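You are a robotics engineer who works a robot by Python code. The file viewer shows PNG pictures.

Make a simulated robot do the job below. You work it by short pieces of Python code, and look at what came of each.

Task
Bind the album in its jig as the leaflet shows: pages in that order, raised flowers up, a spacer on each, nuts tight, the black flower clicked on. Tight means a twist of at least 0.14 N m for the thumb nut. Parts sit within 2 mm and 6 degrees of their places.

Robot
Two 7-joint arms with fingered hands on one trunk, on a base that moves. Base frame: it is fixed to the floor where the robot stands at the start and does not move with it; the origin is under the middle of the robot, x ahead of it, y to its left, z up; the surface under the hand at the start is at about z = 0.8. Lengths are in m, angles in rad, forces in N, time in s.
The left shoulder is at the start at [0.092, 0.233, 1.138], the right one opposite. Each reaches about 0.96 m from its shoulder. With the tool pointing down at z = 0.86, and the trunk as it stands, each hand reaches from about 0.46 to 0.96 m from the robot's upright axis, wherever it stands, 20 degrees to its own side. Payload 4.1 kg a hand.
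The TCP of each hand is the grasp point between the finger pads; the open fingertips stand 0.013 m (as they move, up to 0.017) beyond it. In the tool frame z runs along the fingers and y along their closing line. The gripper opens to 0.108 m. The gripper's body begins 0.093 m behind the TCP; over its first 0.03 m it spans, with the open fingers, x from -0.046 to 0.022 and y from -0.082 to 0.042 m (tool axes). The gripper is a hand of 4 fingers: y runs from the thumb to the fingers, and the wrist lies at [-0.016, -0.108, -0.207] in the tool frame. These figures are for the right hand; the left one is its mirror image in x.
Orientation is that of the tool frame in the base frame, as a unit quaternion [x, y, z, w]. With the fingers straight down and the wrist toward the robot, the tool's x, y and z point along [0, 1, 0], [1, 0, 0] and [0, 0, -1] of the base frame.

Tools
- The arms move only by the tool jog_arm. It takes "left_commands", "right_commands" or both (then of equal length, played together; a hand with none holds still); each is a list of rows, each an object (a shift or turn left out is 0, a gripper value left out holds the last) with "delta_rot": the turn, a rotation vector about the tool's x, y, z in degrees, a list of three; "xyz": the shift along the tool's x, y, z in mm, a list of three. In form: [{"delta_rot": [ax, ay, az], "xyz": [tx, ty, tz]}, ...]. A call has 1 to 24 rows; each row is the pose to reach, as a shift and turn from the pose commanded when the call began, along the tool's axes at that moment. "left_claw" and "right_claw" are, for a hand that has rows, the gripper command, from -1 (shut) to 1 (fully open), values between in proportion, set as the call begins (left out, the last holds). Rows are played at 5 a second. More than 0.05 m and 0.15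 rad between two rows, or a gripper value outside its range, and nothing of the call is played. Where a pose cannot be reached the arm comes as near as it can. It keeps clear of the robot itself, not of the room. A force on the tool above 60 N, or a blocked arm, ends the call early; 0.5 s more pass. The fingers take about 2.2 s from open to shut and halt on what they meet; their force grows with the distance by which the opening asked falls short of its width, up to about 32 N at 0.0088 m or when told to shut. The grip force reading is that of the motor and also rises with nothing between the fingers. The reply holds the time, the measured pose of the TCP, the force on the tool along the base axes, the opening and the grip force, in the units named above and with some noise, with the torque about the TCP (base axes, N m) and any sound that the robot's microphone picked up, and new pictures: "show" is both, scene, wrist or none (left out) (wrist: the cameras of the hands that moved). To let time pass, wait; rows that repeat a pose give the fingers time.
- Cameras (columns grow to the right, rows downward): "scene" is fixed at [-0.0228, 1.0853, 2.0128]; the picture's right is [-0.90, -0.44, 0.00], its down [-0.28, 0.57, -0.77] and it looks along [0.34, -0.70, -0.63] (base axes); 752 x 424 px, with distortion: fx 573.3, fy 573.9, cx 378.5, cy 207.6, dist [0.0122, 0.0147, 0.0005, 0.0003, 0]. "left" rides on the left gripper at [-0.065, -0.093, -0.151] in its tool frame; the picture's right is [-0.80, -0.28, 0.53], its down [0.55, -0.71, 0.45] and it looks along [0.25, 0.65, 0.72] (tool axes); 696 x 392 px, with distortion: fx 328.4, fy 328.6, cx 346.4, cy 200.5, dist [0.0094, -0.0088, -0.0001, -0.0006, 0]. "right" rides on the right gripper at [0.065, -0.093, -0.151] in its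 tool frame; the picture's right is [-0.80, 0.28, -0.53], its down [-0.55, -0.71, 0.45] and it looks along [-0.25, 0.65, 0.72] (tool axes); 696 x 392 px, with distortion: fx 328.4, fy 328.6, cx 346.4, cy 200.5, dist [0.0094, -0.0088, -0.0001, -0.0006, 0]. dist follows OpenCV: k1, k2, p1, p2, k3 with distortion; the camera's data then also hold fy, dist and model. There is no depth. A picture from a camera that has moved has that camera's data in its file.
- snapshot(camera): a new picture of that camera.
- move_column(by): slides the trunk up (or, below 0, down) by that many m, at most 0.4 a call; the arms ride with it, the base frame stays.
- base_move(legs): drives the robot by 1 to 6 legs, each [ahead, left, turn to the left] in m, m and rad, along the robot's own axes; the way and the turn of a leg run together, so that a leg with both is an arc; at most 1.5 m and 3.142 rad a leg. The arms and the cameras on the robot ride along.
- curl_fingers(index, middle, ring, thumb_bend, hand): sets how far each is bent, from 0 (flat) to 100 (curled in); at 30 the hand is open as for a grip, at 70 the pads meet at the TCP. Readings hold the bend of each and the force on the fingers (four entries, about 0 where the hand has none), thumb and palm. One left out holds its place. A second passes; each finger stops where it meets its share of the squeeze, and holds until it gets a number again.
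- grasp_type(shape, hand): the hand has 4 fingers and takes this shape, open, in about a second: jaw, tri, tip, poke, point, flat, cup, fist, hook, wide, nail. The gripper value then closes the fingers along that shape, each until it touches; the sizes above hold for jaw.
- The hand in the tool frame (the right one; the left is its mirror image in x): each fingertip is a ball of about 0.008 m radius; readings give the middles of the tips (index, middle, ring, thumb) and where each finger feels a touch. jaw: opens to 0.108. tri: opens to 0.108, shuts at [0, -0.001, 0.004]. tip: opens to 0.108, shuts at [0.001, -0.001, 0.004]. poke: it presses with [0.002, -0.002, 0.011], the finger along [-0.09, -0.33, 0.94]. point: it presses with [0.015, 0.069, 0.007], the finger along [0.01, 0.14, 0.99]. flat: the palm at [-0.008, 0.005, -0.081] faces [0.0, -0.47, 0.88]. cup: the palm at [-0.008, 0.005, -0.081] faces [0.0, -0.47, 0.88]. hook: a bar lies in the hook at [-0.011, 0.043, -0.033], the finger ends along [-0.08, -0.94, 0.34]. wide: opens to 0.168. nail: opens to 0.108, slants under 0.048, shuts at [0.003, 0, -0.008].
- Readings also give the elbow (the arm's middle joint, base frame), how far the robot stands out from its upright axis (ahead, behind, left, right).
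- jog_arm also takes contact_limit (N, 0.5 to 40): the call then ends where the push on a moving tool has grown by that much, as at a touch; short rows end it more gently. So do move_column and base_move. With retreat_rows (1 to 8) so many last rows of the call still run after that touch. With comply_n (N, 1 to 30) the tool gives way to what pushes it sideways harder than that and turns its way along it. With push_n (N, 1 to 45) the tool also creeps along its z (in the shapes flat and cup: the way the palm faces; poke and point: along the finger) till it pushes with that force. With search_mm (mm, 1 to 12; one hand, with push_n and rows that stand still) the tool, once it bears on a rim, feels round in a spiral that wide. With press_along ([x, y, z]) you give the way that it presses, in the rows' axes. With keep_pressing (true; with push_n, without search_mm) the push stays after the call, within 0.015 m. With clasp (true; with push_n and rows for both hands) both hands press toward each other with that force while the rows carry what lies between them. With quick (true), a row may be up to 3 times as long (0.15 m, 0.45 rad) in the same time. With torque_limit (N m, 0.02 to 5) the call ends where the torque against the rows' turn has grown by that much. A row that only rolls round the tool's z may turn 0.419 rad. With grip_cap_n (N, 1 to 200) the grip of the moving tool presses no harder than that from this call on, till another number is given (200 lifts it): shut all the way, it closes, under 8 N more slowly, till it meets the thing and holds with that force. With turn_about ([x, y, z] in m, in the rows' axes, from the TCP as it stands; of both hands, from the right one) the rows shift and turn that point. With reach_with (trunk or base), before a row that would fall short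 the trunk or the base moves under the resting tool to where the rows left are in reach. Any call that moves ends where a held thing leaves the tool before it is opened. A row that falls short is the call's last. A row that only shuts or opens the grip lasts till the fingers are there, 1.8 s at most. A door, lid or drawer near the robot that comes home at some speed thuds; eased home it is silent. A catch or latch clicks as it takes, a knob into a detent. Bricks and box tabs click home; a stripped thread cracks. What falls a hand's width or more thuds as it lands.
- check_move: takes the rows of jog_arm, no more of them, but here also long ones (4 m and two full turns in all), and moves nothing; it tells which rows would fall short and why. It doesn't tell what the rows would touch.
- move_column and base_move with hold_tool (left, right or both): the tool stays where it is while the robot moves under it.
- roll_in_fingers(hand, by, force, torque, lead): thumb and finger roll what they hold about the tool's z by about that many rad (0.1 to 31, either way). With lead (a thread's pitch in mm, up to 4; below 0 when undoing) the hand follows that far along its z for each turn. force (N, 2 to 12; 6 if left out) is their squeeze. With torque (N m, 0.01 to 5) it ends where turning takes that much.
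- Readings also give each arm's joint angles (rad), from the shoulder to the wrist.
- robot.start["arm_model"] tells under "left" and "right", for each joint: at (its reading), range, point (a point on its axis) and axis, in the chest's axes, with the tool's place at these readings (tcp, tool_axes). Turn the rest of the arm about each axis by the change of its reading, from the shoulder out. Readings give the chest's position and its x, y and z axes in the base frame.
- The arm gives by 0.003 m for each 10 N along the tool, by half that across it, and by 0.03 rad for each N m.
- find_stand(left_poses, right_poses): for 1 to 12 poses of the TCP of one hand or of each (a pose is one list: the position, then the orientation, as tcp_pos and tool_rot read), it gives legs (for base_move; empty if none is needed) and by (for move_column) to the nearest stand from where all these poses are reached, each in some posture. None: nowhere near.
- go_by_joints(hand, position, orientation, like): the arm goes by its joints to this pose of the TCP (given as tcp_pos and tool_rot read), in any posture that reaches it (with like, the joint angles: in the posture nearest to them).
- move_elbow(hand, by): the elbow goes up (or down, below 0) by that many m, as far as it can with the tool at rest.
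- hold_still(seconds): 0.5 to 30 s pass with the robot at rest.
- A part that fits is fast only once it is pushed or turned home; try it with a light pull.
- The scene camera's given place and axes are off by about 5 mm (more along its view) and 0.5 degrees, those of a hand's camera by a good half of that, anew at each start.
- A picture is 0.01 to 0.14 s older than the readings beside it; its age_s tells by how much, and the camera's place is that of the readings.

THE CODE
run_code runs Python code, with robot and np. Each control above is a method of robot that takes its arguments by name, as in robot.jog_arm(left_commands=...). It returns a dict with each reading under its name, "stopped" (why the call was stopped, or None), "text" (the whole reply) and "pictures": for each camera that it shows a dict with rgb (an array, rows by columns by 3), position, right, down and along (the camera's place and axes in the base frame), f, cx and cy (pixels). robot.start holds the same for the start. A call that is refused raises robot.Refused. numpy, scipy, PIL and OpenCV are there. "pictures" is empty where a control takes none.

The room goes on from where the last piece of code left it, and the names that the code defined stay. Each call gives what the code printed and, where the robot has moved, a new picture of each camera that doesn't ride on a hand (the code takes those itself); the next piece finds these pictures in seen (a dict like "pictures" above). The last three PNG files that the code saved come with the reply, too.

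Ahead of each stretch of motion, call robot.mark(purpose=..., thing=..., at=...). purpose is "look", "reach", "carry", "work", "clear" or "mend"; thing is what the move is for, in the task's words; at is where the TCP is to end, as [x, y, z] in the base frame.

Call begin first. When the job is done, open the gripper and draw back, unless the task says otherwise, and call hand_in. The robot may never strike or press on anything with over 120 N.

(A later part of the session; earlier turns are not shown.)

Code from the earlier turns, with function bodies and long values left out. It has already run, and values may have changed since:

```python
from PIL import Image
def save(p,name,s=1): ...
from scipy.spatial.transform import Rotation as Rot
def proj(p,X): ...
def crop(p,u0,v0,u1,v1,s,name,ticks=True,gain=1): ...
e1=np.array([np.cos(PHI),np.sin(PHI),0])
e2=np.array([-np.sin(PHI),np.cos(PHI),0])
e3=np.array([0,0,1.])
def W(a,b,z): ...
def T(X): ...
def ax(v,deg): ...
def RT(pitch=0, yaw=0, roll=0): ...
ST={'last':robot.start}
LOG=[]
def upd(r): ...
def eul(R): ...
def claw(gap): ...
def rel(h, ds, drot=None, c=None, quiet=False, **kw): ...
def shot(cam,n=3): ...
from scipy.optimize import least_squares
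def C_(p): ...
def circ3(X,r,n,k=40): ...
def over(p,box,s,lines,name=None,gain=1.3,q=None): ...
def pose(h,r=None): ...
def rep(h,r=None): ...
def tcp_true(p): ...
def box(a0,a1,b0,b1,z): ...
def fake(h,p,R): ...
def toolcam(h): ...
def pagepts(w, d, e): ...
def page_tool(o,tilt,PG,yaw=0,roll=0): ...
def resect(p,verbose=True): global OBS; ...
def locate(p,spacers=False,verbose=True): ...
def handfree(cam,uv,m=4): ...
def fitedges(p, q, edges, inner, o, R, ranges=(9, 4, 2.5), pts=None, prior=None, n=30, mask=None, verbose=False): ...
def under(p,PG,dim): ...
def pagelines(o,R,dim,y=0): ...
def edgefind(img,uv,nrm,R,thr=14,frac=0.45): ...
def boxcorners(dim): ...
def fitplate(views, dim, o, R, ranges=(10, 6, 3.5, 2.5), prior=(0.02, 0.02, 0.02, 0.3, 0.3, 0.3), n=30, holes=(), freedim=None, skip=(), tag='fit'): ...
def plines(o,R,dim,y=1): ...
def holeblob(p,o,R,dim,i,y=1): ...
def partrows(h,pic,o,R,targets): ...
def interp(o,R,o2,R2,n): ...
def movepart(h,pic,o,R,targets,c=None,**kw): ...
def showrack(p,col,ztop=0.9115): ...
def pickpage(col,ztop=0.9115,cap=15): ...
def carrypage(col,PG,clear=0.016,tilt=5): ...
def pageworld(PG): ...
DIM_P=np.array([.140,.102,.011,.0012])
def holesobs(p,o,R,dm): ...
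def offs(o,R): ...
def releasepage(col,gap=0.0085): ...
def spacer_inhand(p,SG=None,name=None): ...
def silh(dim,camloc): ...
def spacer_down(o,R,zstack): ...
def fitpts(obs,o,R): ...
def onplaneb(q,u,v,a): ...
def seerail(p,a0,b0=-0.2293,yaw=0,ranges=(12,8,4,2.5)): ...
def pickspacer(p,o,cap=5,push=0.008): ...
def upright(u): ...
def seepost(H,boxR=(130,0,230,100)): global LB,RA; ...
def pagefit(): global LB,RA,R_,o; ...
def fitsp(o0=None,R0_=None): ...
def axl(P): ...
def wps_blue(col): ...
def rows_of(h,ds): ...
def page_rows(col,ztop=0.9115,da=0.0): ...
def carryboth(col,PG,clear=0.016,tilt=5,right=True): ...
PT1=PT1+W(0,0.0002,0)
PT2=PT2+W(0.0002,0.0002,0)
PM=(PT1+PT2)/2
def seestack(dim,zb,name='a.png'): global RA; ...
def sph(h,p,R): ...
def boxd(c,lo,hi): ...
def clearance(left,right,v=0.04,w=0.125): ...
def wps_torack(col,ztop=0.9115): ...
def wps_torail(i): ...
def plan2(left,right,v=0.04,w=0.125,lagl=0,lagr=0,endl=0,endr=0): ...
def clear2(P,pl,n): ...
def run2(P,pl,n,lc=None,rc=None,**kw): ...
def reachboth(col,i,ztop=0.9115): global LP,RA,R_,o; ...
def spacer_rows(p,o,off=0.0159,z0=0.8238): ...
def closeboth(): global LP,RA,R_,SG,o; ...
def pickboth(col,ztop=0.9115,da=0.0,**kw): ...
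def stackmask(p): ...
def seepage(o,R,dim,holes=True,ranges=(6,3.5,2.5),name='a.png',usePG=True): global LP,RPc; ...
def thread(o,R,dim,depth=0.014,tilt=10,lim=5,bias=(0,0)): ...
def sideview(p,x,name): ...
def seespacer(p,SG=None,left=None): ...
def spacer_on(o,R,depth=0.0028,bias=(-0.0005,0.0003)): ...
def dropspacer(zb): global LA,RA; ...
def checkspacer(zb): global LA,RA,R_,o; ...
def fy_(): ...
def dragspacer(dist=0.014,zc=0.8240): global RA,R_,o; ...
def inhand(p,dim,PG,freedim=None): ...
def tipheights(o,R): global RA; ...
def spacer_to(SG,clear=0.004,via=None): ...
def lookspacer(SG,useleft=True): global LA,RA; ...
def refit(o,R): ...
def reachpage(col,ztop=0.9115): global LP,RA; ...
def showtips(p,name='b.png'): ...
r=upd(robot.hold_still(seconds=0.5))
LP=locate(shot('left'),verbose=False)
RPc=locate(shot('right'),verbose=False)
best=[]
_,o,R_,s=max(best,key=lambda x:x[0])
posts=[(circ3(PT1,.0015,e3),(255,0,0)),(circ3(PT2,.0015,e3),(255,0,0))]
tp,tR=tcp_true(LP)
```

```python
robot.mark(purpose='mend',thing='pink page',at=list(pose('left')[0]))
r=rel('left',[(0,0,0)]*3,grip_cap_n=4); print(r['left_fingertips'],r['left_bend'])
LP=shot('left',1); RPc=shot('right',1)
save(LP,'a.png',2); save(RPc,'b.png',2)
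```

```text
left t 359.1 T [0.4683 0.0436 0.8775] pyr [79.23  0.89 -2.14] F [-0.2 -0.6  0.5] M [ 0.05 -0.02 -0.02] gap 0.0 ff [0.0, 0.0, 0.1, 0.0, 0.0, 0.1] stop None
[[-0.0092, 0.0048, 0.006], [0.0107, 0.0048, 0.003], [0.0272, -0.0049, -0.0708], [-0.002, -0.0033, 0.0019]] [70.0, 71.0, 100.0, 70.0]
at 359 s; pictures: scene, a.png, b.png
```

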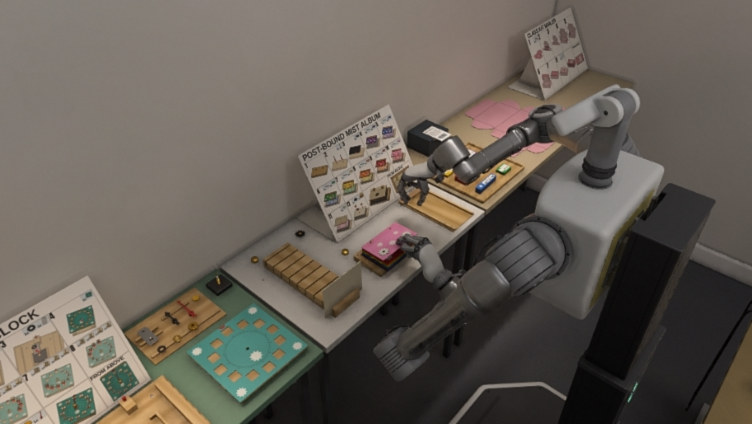

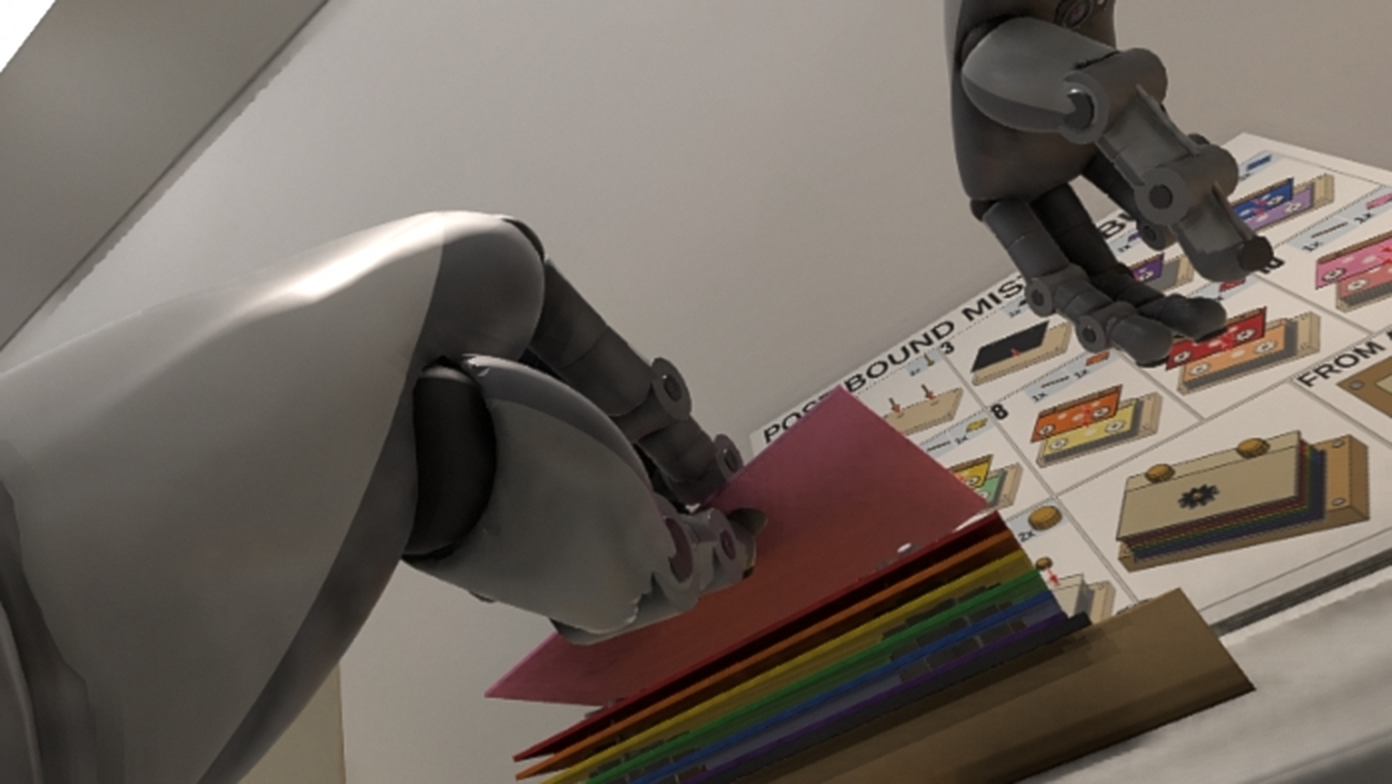

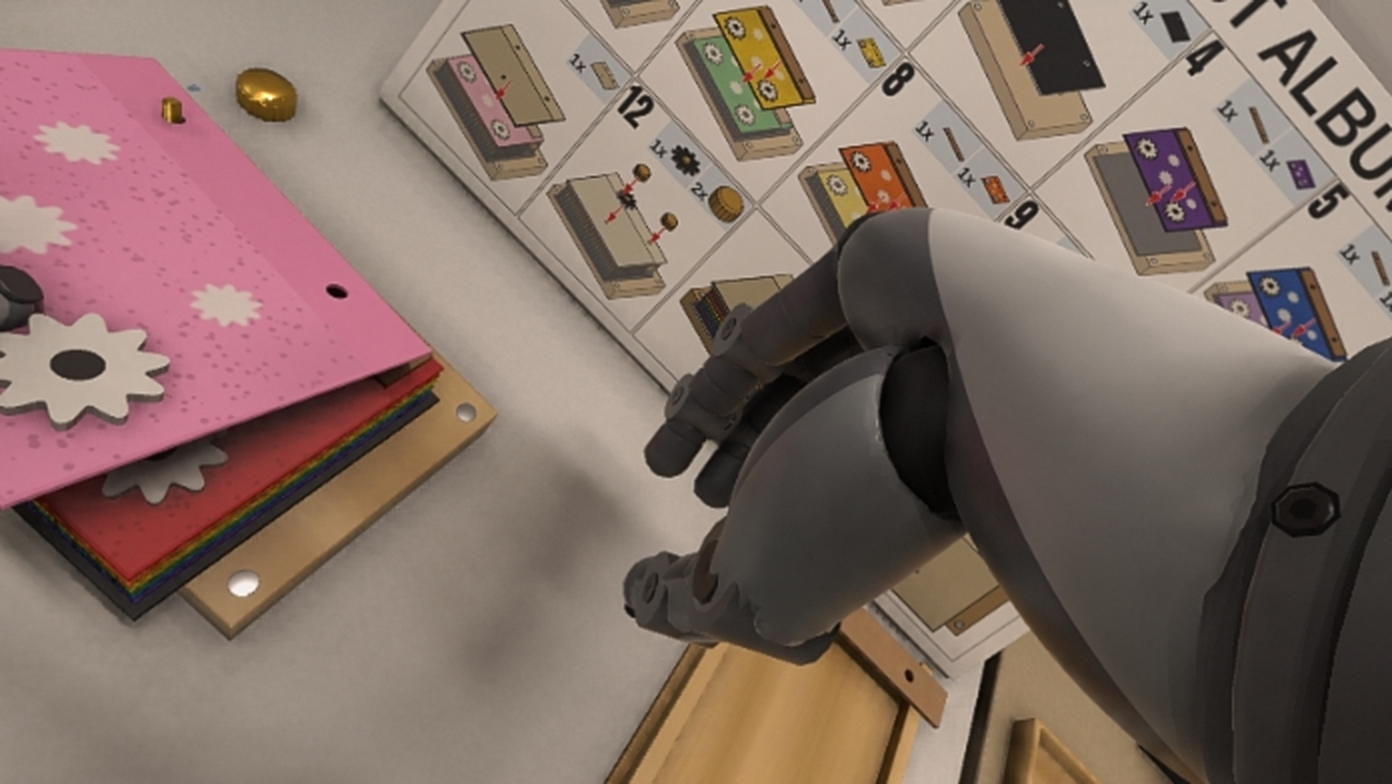

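```python
LP=locate(shot('left'),verbose=False); RPc=locate(shot('right'),verbose=False)
# corners / holes read off the pictures
def fitpart(obs,o,R):
    def f(x):
        R2=R@Rot.from_rotvec(x[3:]).as_matrix(); return np.concatenate([proj(q,R2@np.array(P)+o+x[:3])[0]-uv for q,P,uv in obs])
    s=least_squares(f,np.zeros(6),x_scale=.001); print('res',s.fun.round(1)); return o+s.x[:3],R@Rot.from_rotvec(s.x[3:]).as_matrix()
qR,qL=C_(RPc),C_(LP); w,d,h,t=DIM_P
obs=[(qR,(.04,t,0),(87,59)),(qR,(-.04,t,0),(168,145.3)),(qR,(-w/2,t,h),(215.5,175)),(qR,(w/2,t,h),(78,29)),(qL,(-w/2,0,h-d),(420,193)),(qL,(w/2,0,h-d),(243,346.5))]
o,R_=fitpart(obs,PM,RT(72,-2,-8)); print(eul(R_),offs(o,R_))
o,R_,_,s=fitplate([(RPc,qR,None),(LP,qL,stackmask(LP))],DIM_P,o,R_,ranges=(3.5,2.5),prior=(.002,.004,.002,.05,.05,.05)); print(eul(R_),offs(o,R_),s)
Image.fromarray(np.hstack([over(RPc,(0,0,280,270),3,plines(o,R_,DIM_P)+posts,gain=1.5),over(LP,(220,122,540,392),3,plines(o,R_,DIM_P,0)+posts,gain=1.5)])).save('a.png')
tp,tR=tcp_true(LP); print((tR.T@(o-tp)*1000).round(1),np.degrees(Rot.from_matrix(tR.T@R_).as_rotvec()).round(1))
for ft in ST['last']['left_fingertips']: print(((R_.T@(tp+tR@np.array(ft)-o))*1000).round(1))
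```

```text
res [ 0.1 -0.5  0.9  0.4  0.4  0.3 -0.3  0.3 -0.3  0.2 -0.9  0.2]
[78.67 -6.72 -7.41] R [-6.9  2.1  1.8] L [ 2.2  1.4 -8.5]
[79.71 -6.74 -7.43] R [-7.8  2.2  2.5] L [ 1.3  1.5 -7.8] [(71, 67, 0.14), (44, 38, 0.15)]
[ 3.  -2.9 79.3] [ 0.2 -8.4 -3.8]
[-23.3   6.3 -70.7]
[ -4.    7.6 -76.6]
[   2.1   -1.6 -152. ]
[-16.2  -1.3 -75.8]
at 359 s; pictures: a.png
```

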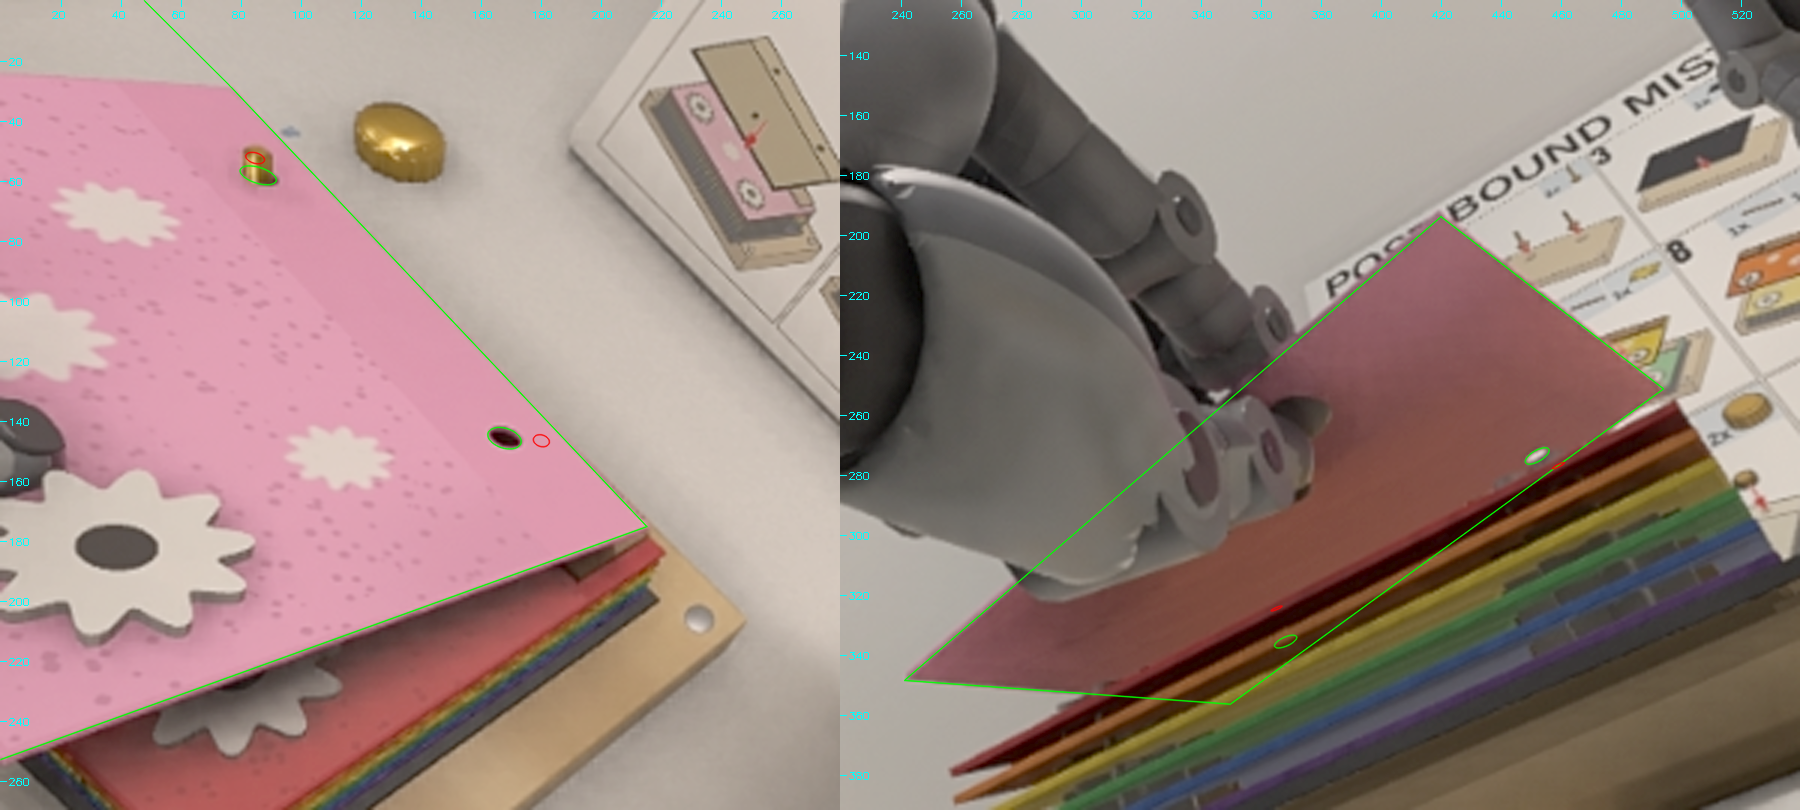

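```python
for l in LOG[-12:]:
    print(l['t'],l['left_bend'],l['left_finger_force'],l['left_finger forces'],[l['left_fingertips'][i] for i in (0,1,3)])
p=shot('left',5); crop(p,330,225,400,305,12,'a.png',gain=1.6)
p2=shot('right',5); crop(p2,0,100,100,220,8,'b.png',gain=1.4)
ps=shot('scene',5); crop(ps,350,205,450,290,10,'c.png',gain=1.3)
```

```text
325.5 [66.0, 67.0, 95.0, 67.0] 0.1 [0.0, 0.1, 0.1, 0.0, 0.0, 0.1] [[-0.0082, 0.0121, 0.0049], [0.0096, 0.0123, 0.0041], [0.0001, -0.0133, 0.0027]]
326.8 [66.0, 67.0, 95.0, 67.0] 0.0 [0.0, 0.0, 0.0, 0.1, 0.0, 0.0] [[-0.0082, 0.0121, 0.0049], [0.0096, 0.0123, 0.0041], [0.0001, -0.0133, 0.0027]]
328.4 [66.0, 67.0, 95.0, 67.0] 0.1 [0.0, 0.0, 0.1, 0.0, 0.0, 0.0] [[-0.0082, 0.0121, 0.0049], [0.0096, 0.0123, 0.0041], [0.0001, -0.0133, 0.0027]]
332.8 [67.0, 67.0, 95.0, 67.0] 0.1 [0.1, 0.0, 0.1, 0.0, 0.0, 0.0] [[-0.0087, 0.0113, 0.0049], [0.0096, 0.0123, 0.0041], [0.0001, -0.0133, 0.0027]]
334.6 [67.0, 67.0, 95.0, 67.0] 0.0 [0.0, 0.1, 0.1, 0.0, 0.0, 0.1] [[-0.0087, 0.0113, 0.0049], [0.0096, 0.0123, 0.0041], [0.0001, -0.0133, 0.0027]]
336.1 [70.0, 71.0, 100.0, 70.0] 15.0 [8.0, 4.7, 0.0, 0.1, 12.8, 0.1] [[-0.0098, 0.0052, 0.0037], [0.0095, 0.0058, 0.0033], [-0.0009, -0.0076, 0.0037]]
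340.7 [70.0, 71.0, 100.0, 69.0] 14.7 [7.3, 4.4, 0.0, 0.0, 11.9, 0.0] [[-0.0092, 0.0055, 0.0035], [0.0095, 0.0058, 0.0033], [-0.0007, -0.0073, 0.0019]]
341.8 [71.0, 71.0, 100.0, 69.0] 14.6 [7.2, 4.4, 0.0, 0.0, 11.9, 0.0] [[-0.0092, 0.0055, 0.0035], [0.0095, 0.0058, 0.0033], [-0.0007, -0.0073, 0.0019]]
343.5 [71.0, 71.0, 100.0, 69.0] 14.4 [6.9, 4.4, 0.0, 0.0, 11.2, 0.1] [[-0.0092, 0.0055, 0.0035], [0.0095, 0.0058, 0.0033], [-0.0007, -0.0073, 0.0019]]
344.4 [70.0, 71.0, 100.0, 74.0] 14.8 [5.5, 4.3, 0.0, 0.0, 9.4, 0.1] [[-0.0105, 0.0066, 0.0048], [0.0091, 0.0052, 0.0028], [-0.0022, -0.0008, 0.0007]]
351.1 [70.0, 71.0, 100.0, 73.0] 15.1 [0.0, 0.0, 0.0, 0.1, 0.0, 0.0] [[-0.0112, 0.0047, 0.0051], [0.0091, 0.0033, 0.0024], [-0.0016, -0.0016, 0.0007]]
359.1 [70.0, 71.0, 100.0, 70.0] 4.9 [0.0, 0.0, 0.1, 0.0, 0.0, 0.1] [[-0.0092, 0.0048, 0.006], [0.0107, 0.0048, 0.003], [-0.002, -0.0033, 0.0019]]
at 359 s; pictures: a.png, b.png, c.png
```

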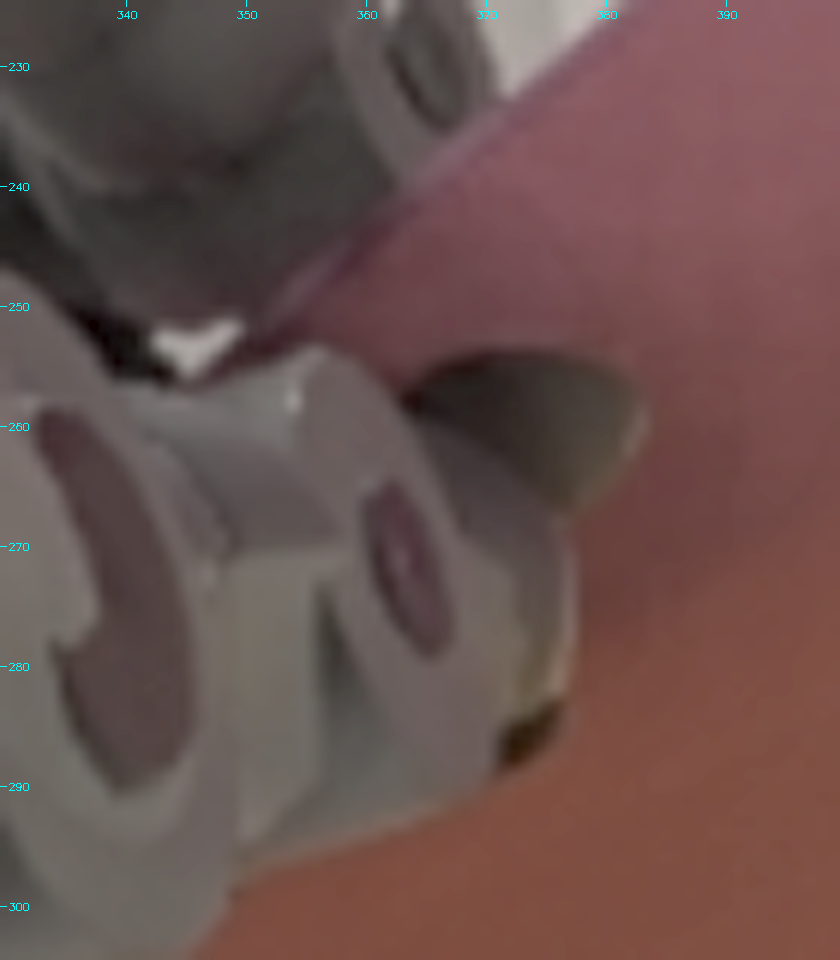

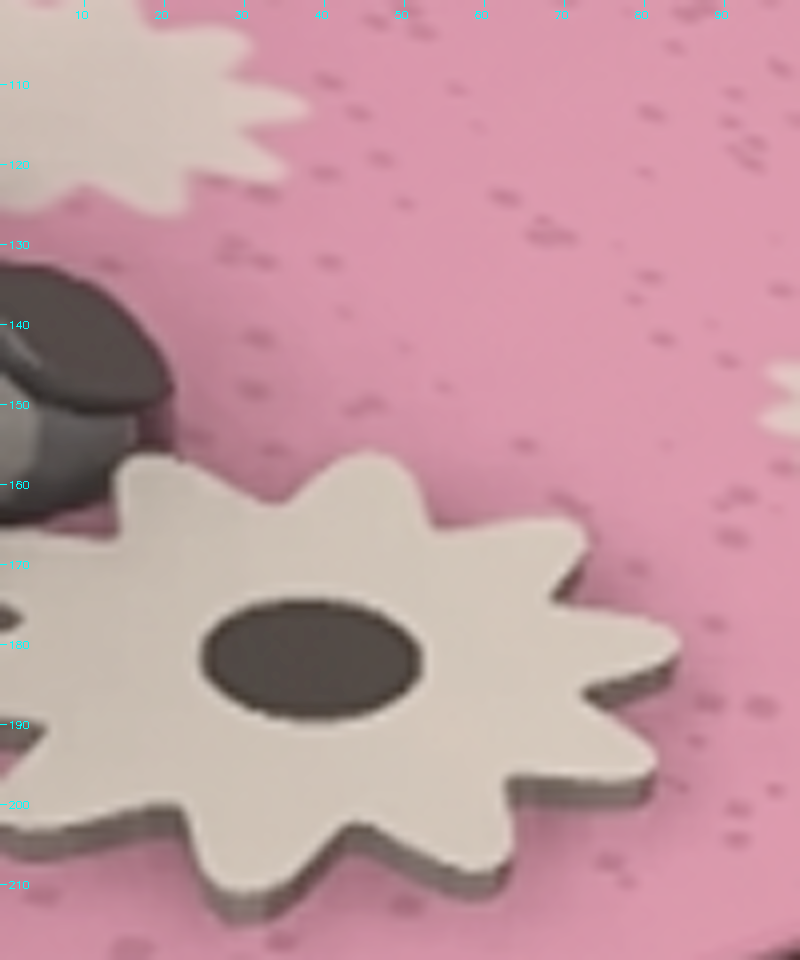

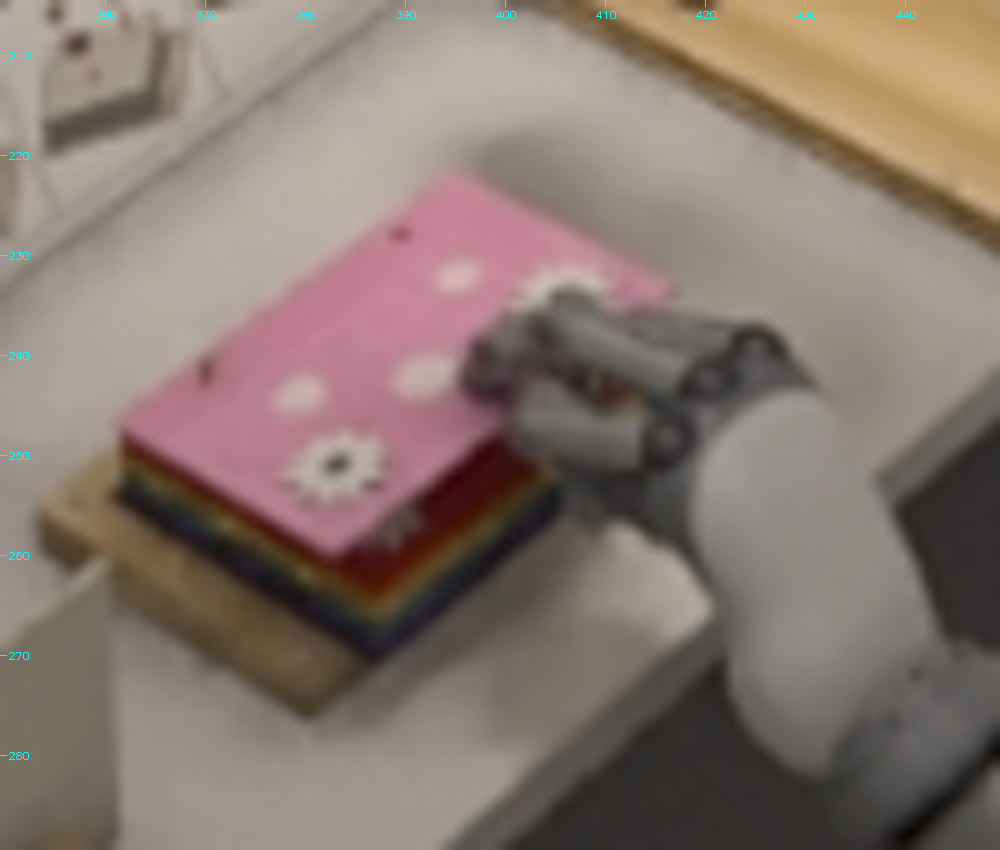

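```python
r=rel('left',[(0,0,0)]*3,c=claw(0.0085)); print(r['left_fingertips'],r['left_bend'])
def seeloose(o,R,dim=None,ranges=(10,6,3.5,2.5)):
    global LP,RPc
    dim=DIM_P if dim is None else dim
    LP=locate(shot('left'),verbose=False); RPc=locate(shot('right'),verbose=False); qR,qL=C_(RPc),C_(LP); best=[]
    for dp,dr in((0,0),(3,0),(0,2),(3,2),(6,1),(-3,0)):
        hl=o+R@np.array([.04,0,0]); R1=ax(e1,dr)@ax(-e2,dp)@R; o1=hl-R1@np.array([.04,0,0])
        oo,RR,_,s=fitplate([(RPc,qR,None),(LP,qL,stackmask(LP))],dim,o1,R1,ranges=ranges,prior=(.003,.004,.003,.08,.08,.08))
        best.append((sum(x[1] for x in s),oo,RR,s))
    _,o,R,s=max(best,key=lambda x:x[0]); print(eul(R),offs(o,R),s)
    Image.fromarray(np.hstack([over(RPc,(0,0,280,270),3,plines(o,R,dim)+posts,gain=1.5),over(LP,(220,122,540,392),3,plines(o,R,dim,0)+posts,gain=1.5)])).save('a.png')
    tp,tR=tcp_true(LP); print('in hand',(tR.T@(o-tp)*1000).round(1),np.degrees(Rot.from_matrix(tR.T@R).as_rotvec()).round(1))
    print('tips on page',[((R.T@(tp+tR@np.array(ST['last']['left_fingertips'][i])-o))*1000).round(1).tolist() for i in(0,1,3)])
    return o,R
o,R_=seeloose(o,R_)
```

```text
left t 360.8 T [0.4685 0.0437 0.8775] pyr [79.23  0.89 -2.13] F [-0.4 -0.2 -0.2] M [ 0.01  0.   -0.04] gap 0.008 ff [0.0, 0.0, 0.1, 0.0, 0.0, 0.0] stop None
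[[-0.0086, 0.0116, 0.0037], [0.0096, 0.0118, 0.0041], [0.0275, -0.0076, -0.0601], [0.0, -0.0129, 0.0034]] [67.0, 67.0, 95.0, 67.0]
[82.85 -7.31 -7.87] R [-9.3  1.9  2.2] L [ 0.6  1.  -8.7] [(70, 67, 0.12), (44, 39, 0.21)]
in hand [ 2.6 -3.7 78.2] [-2.9 -8.9 -4.3]
tips on page [[-23.8, 17.7, -70.9], [-5.9, 19.3, -73.3], [-13.7, -6.0, -73.9]]
at 363 s; pictures: scene, a.png
```

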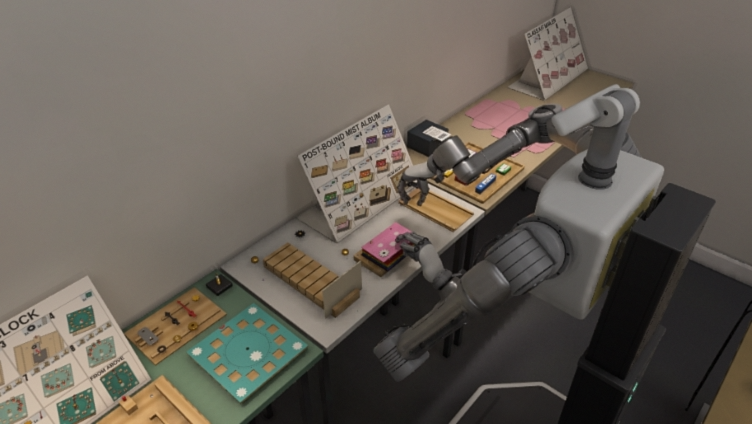

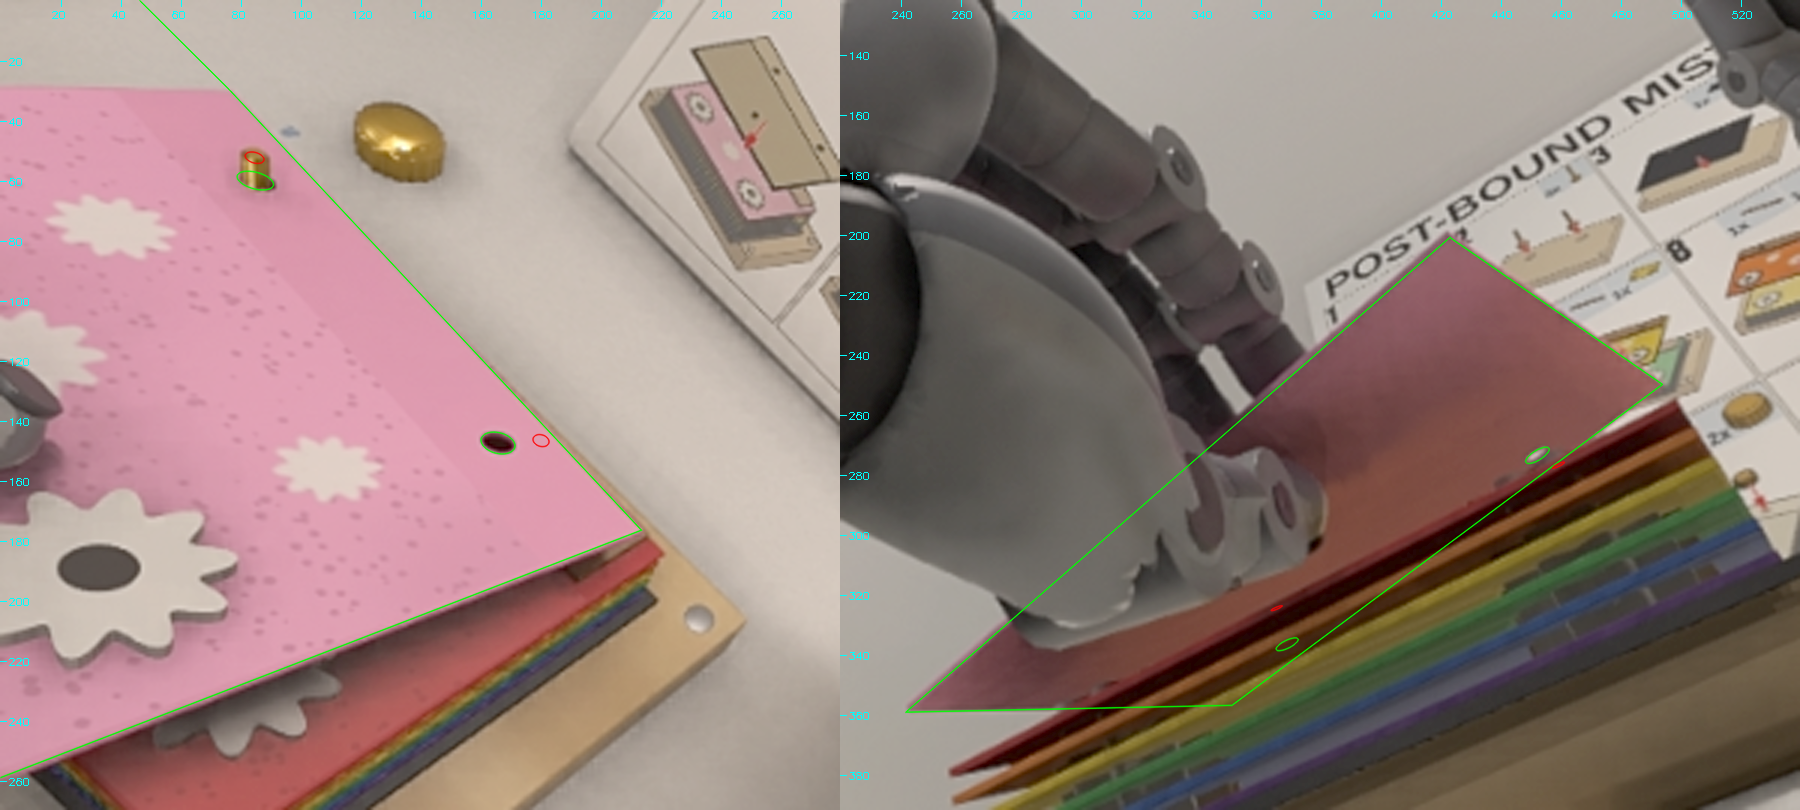

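```python
robot.mark(purpose='mend',thing='pink page',at=list(pose('left')[0]+W(0.0045,-0.0085,0)))
r=rel('left',[(0.001,-0.002,0),(0.0025,-0.005,0),(0.0038,-0.0075,0)],contact_limit=4)
hl=o+R_@np.array([.04,0,0]); R1=ax(e3,5)@R_; o,R_=seeloose(hl-R1@np.array([.04,0,0]),R1)
```

```text
left t 363.8 T [0.473  0.0358 0.8757] pyr [79.17  0.9  -2.01] F [-0.7  0.2 -0.7] M [-0.03  0.    0.  ] gap 0.0086 ff [0.0, 0.0, 0.0, 0.1, 0.2, 0.0] stop None
[83.25 -3.73 -7.41] R [-4.5  1.2  1.5] L [ 0.4  0.8 -8.9] [(73, 69, 0.17), (42, 37, 0.18)]
in hand [ 9.7 -3.4 76.7] [-3.6 -5.3 -4.5]
tips on page [[-27.2, 18.2, -68.9], [-8.2, 19.5, -71.1], [-15.6, -6.0, -71.8]]
at 364 s; pictures: scene, a.png
```

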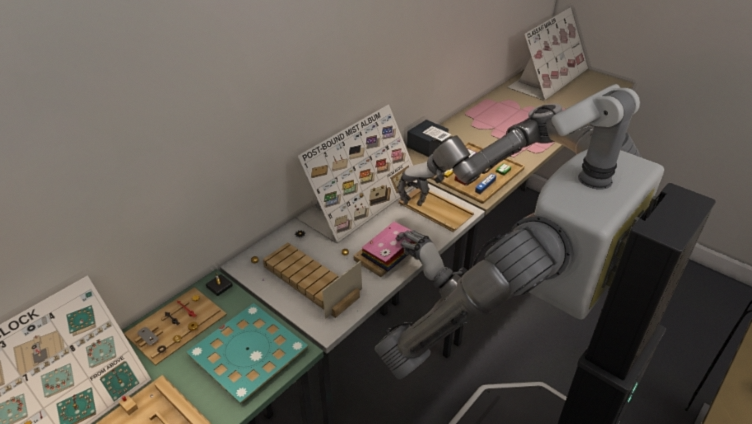

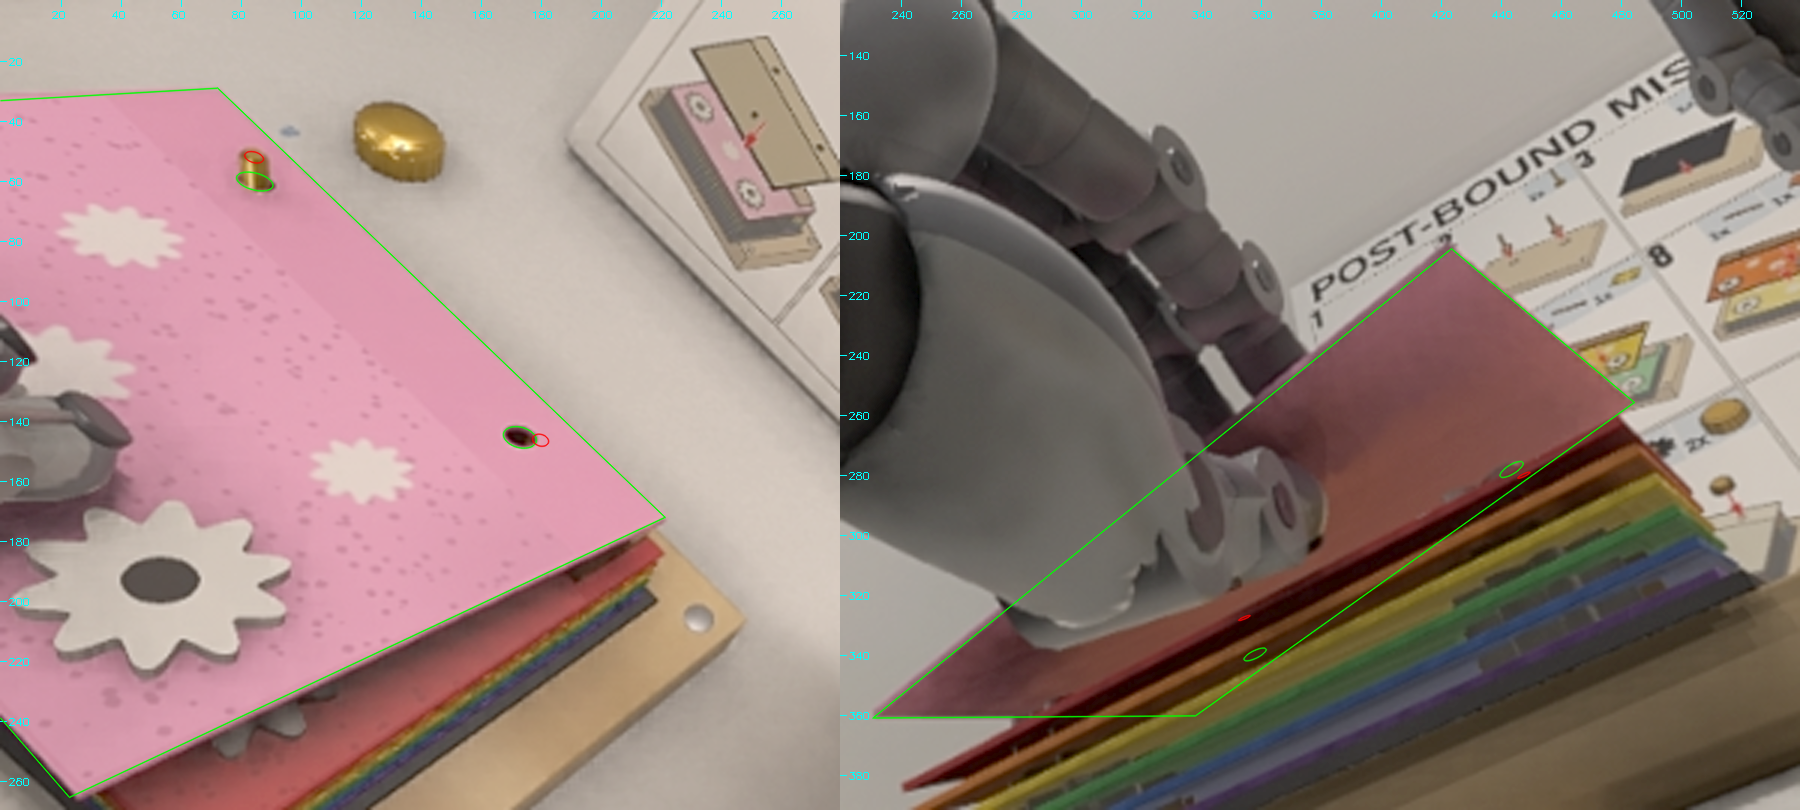

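```python
r=rel('left',[(0.0005,-0.002,0),(0.0012,-0.0045,0),(0.002,-0.007,0)],contact_limit=4)
hl=o+R_@np.array([.04,0,0]); R1=ax(e3,3)@R_; o,R_=seeloose(hl-R1@np.array([.04,0,0]),R1)
```

```text
left t 364.9 T [0.4737 0.0284 0.8766] pyr [79.24  0.86 -2.11] F [-0.1  0.3  1.1] M [-0.01  0.04  0.  ] gap 0.0086 ff [0.0, 0.0, 0.1, 0.0, 0.1, 0.0] stop None
[77.63 -0.49 -2.22] R [ 0.  -0.2 -7.7] L [  0.5   0.3 -10.8] [(76, 69, 0.19), (38, 30, 0.26)]
in hand [16.7 -9.7 78.6] [ 1.7 -1.3  0.2]
tips on page [[-27.8, 19.7, -74.1], [-8.7, 19.3, -74.9], [-18.1, -5.4, -73.9]]
at 365 s; pictures: scene, a.png
```

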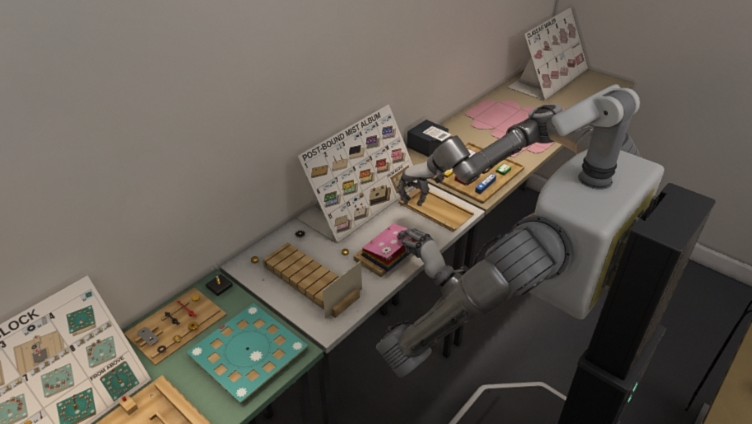

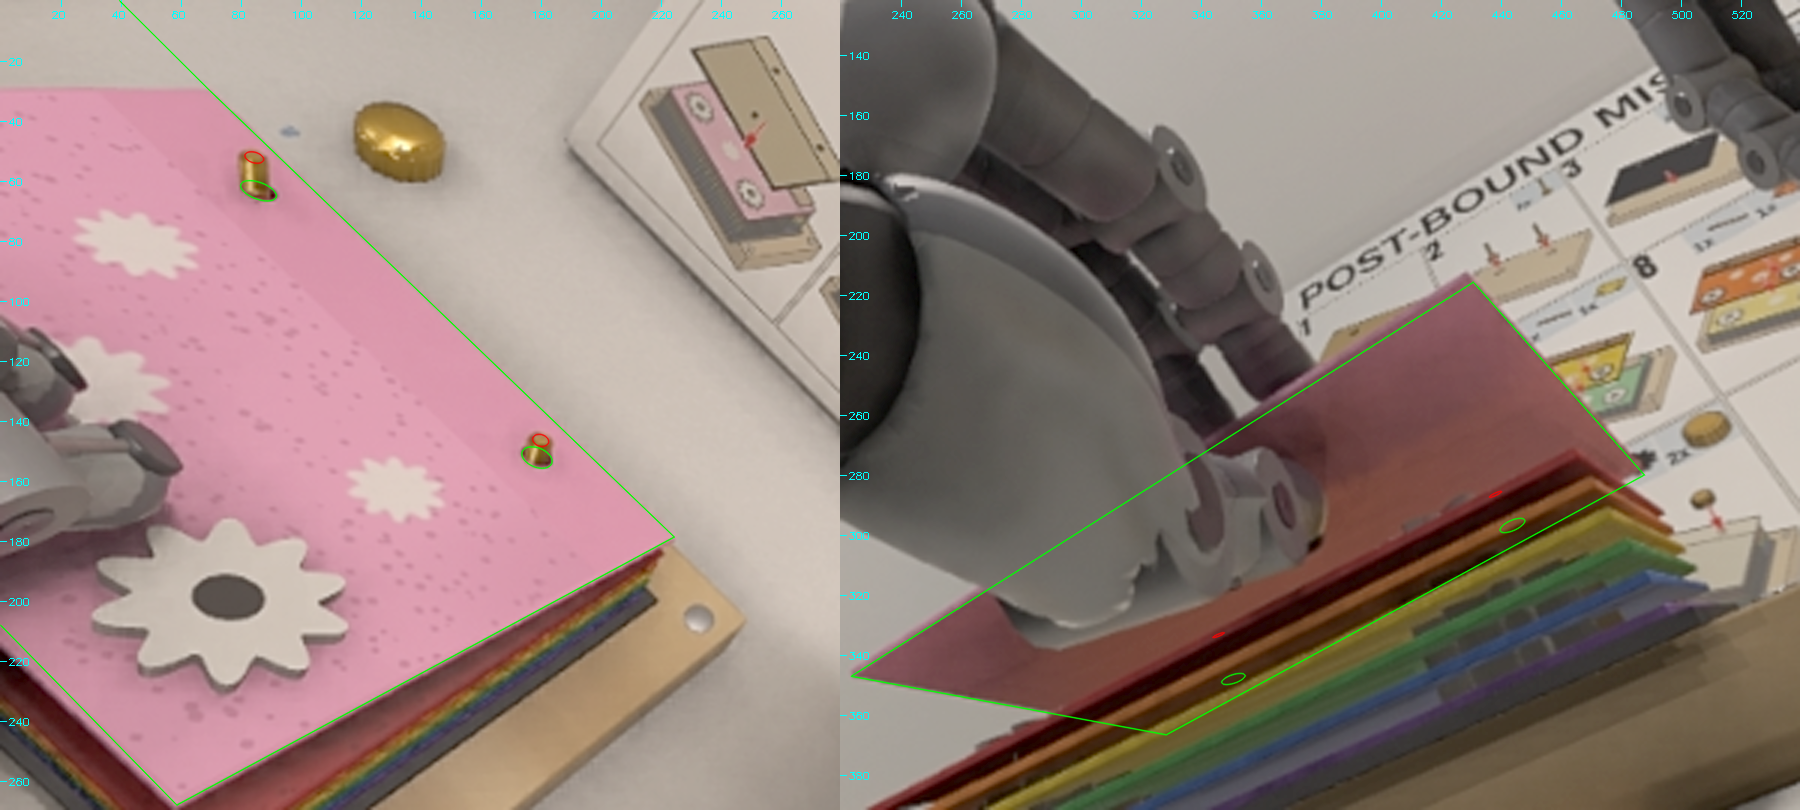

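```python
robot.mark(purpose='clear',thing='pink page',at=list(W(0.42,0.055,0.90)))
r=rel('left',[(-0.003,0.001,-0.001),(-0.011,0.004,-0.002),(-0.022,0.008,-0.002),(-0.034,0.013,-0.001),(-0.046,0.02,0.010),(-0.052,0.026,0.026)])
o,R_=seestack(DIM_P,0.8487)
```

```text
left t 366.7 T [0.4205 0.0533 0.9028] pyr [79.19  0.86 -2.07] F [-0.3 -0.4  0. ] M [-0.   -0.02  0.01] gap 0.0086 ff [0.1, 0.0, 0.0, 0.0, 0.0, 0.1] stop None
lies [0.5473 0.0448 0.8511] [91.17 -0.18 -0.64] [(78, 73, 0.09)]
at 367 s; pictures: scene, a.png
```

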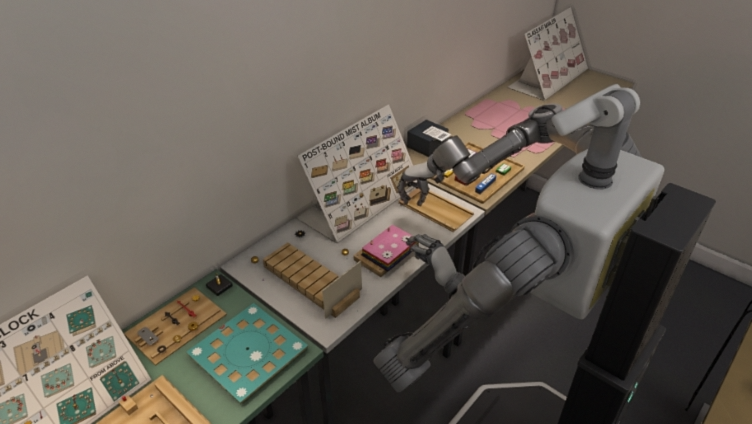

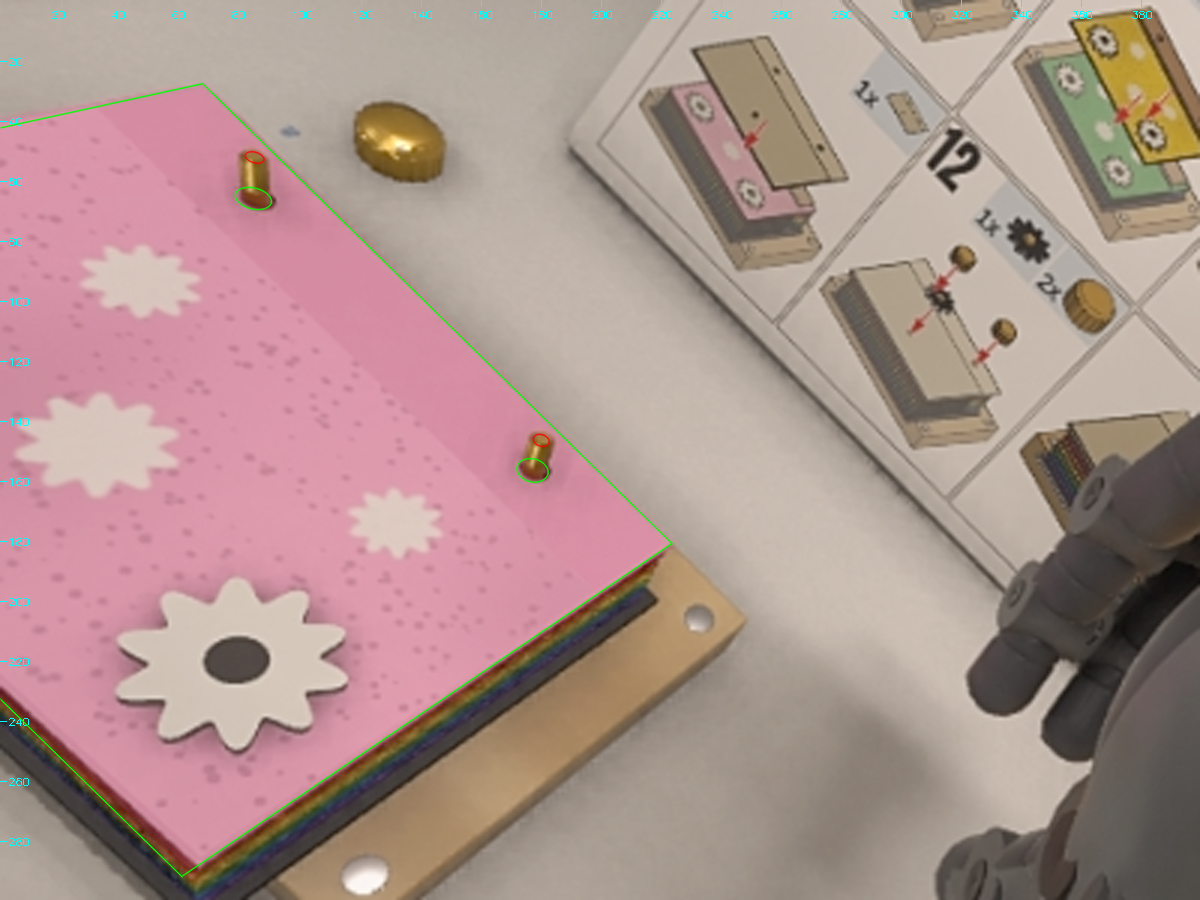

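```python
LA=locate(shot('left'),verbose=False); RA=locate(shot('right'),verbose=False)
for z in (0.8487,0.8495):
  for pit in (89.3,88.5):
    oo,RR,_,s=fitplate([(RA,C_(RA),None)],DIM_P,W(0.548,0.045,z),RT(pit,-0.2),ranges=(2.0,2.0),prior=(.002,.001,.002,.02,.02,.02)); print(T(oo).round(4),eul(RR),s)
over(RA,(0,0,400,330),3,plines(oo,RR,DIM_P)+posts,'a.png')
over(LA,(280,242,620,392),5,plines(oo,RR,DIM_P,0)+posts,'b.png',gain=1.6)
```

```text
[0.548  0.0453 0.85  ] [ 9.037e+01  9.000e-02 -2.300e-01] [(74, 69, 0.06)]
[0.5479 0.0452 0.8501] [ 9.051e+01  6.000e-02 -2.600e-01] [(76, 71, 0.08)]
[0.5479 0.0453 0.8501] [90.35  0.1  -0.23] [(75, 70, 0.07)]
[0.548  0.0453 0.85  ] [90.34  0.1  -0.22] [(75, 70, 0.07)]
at 367 s; pictures: a.png, b.png
```

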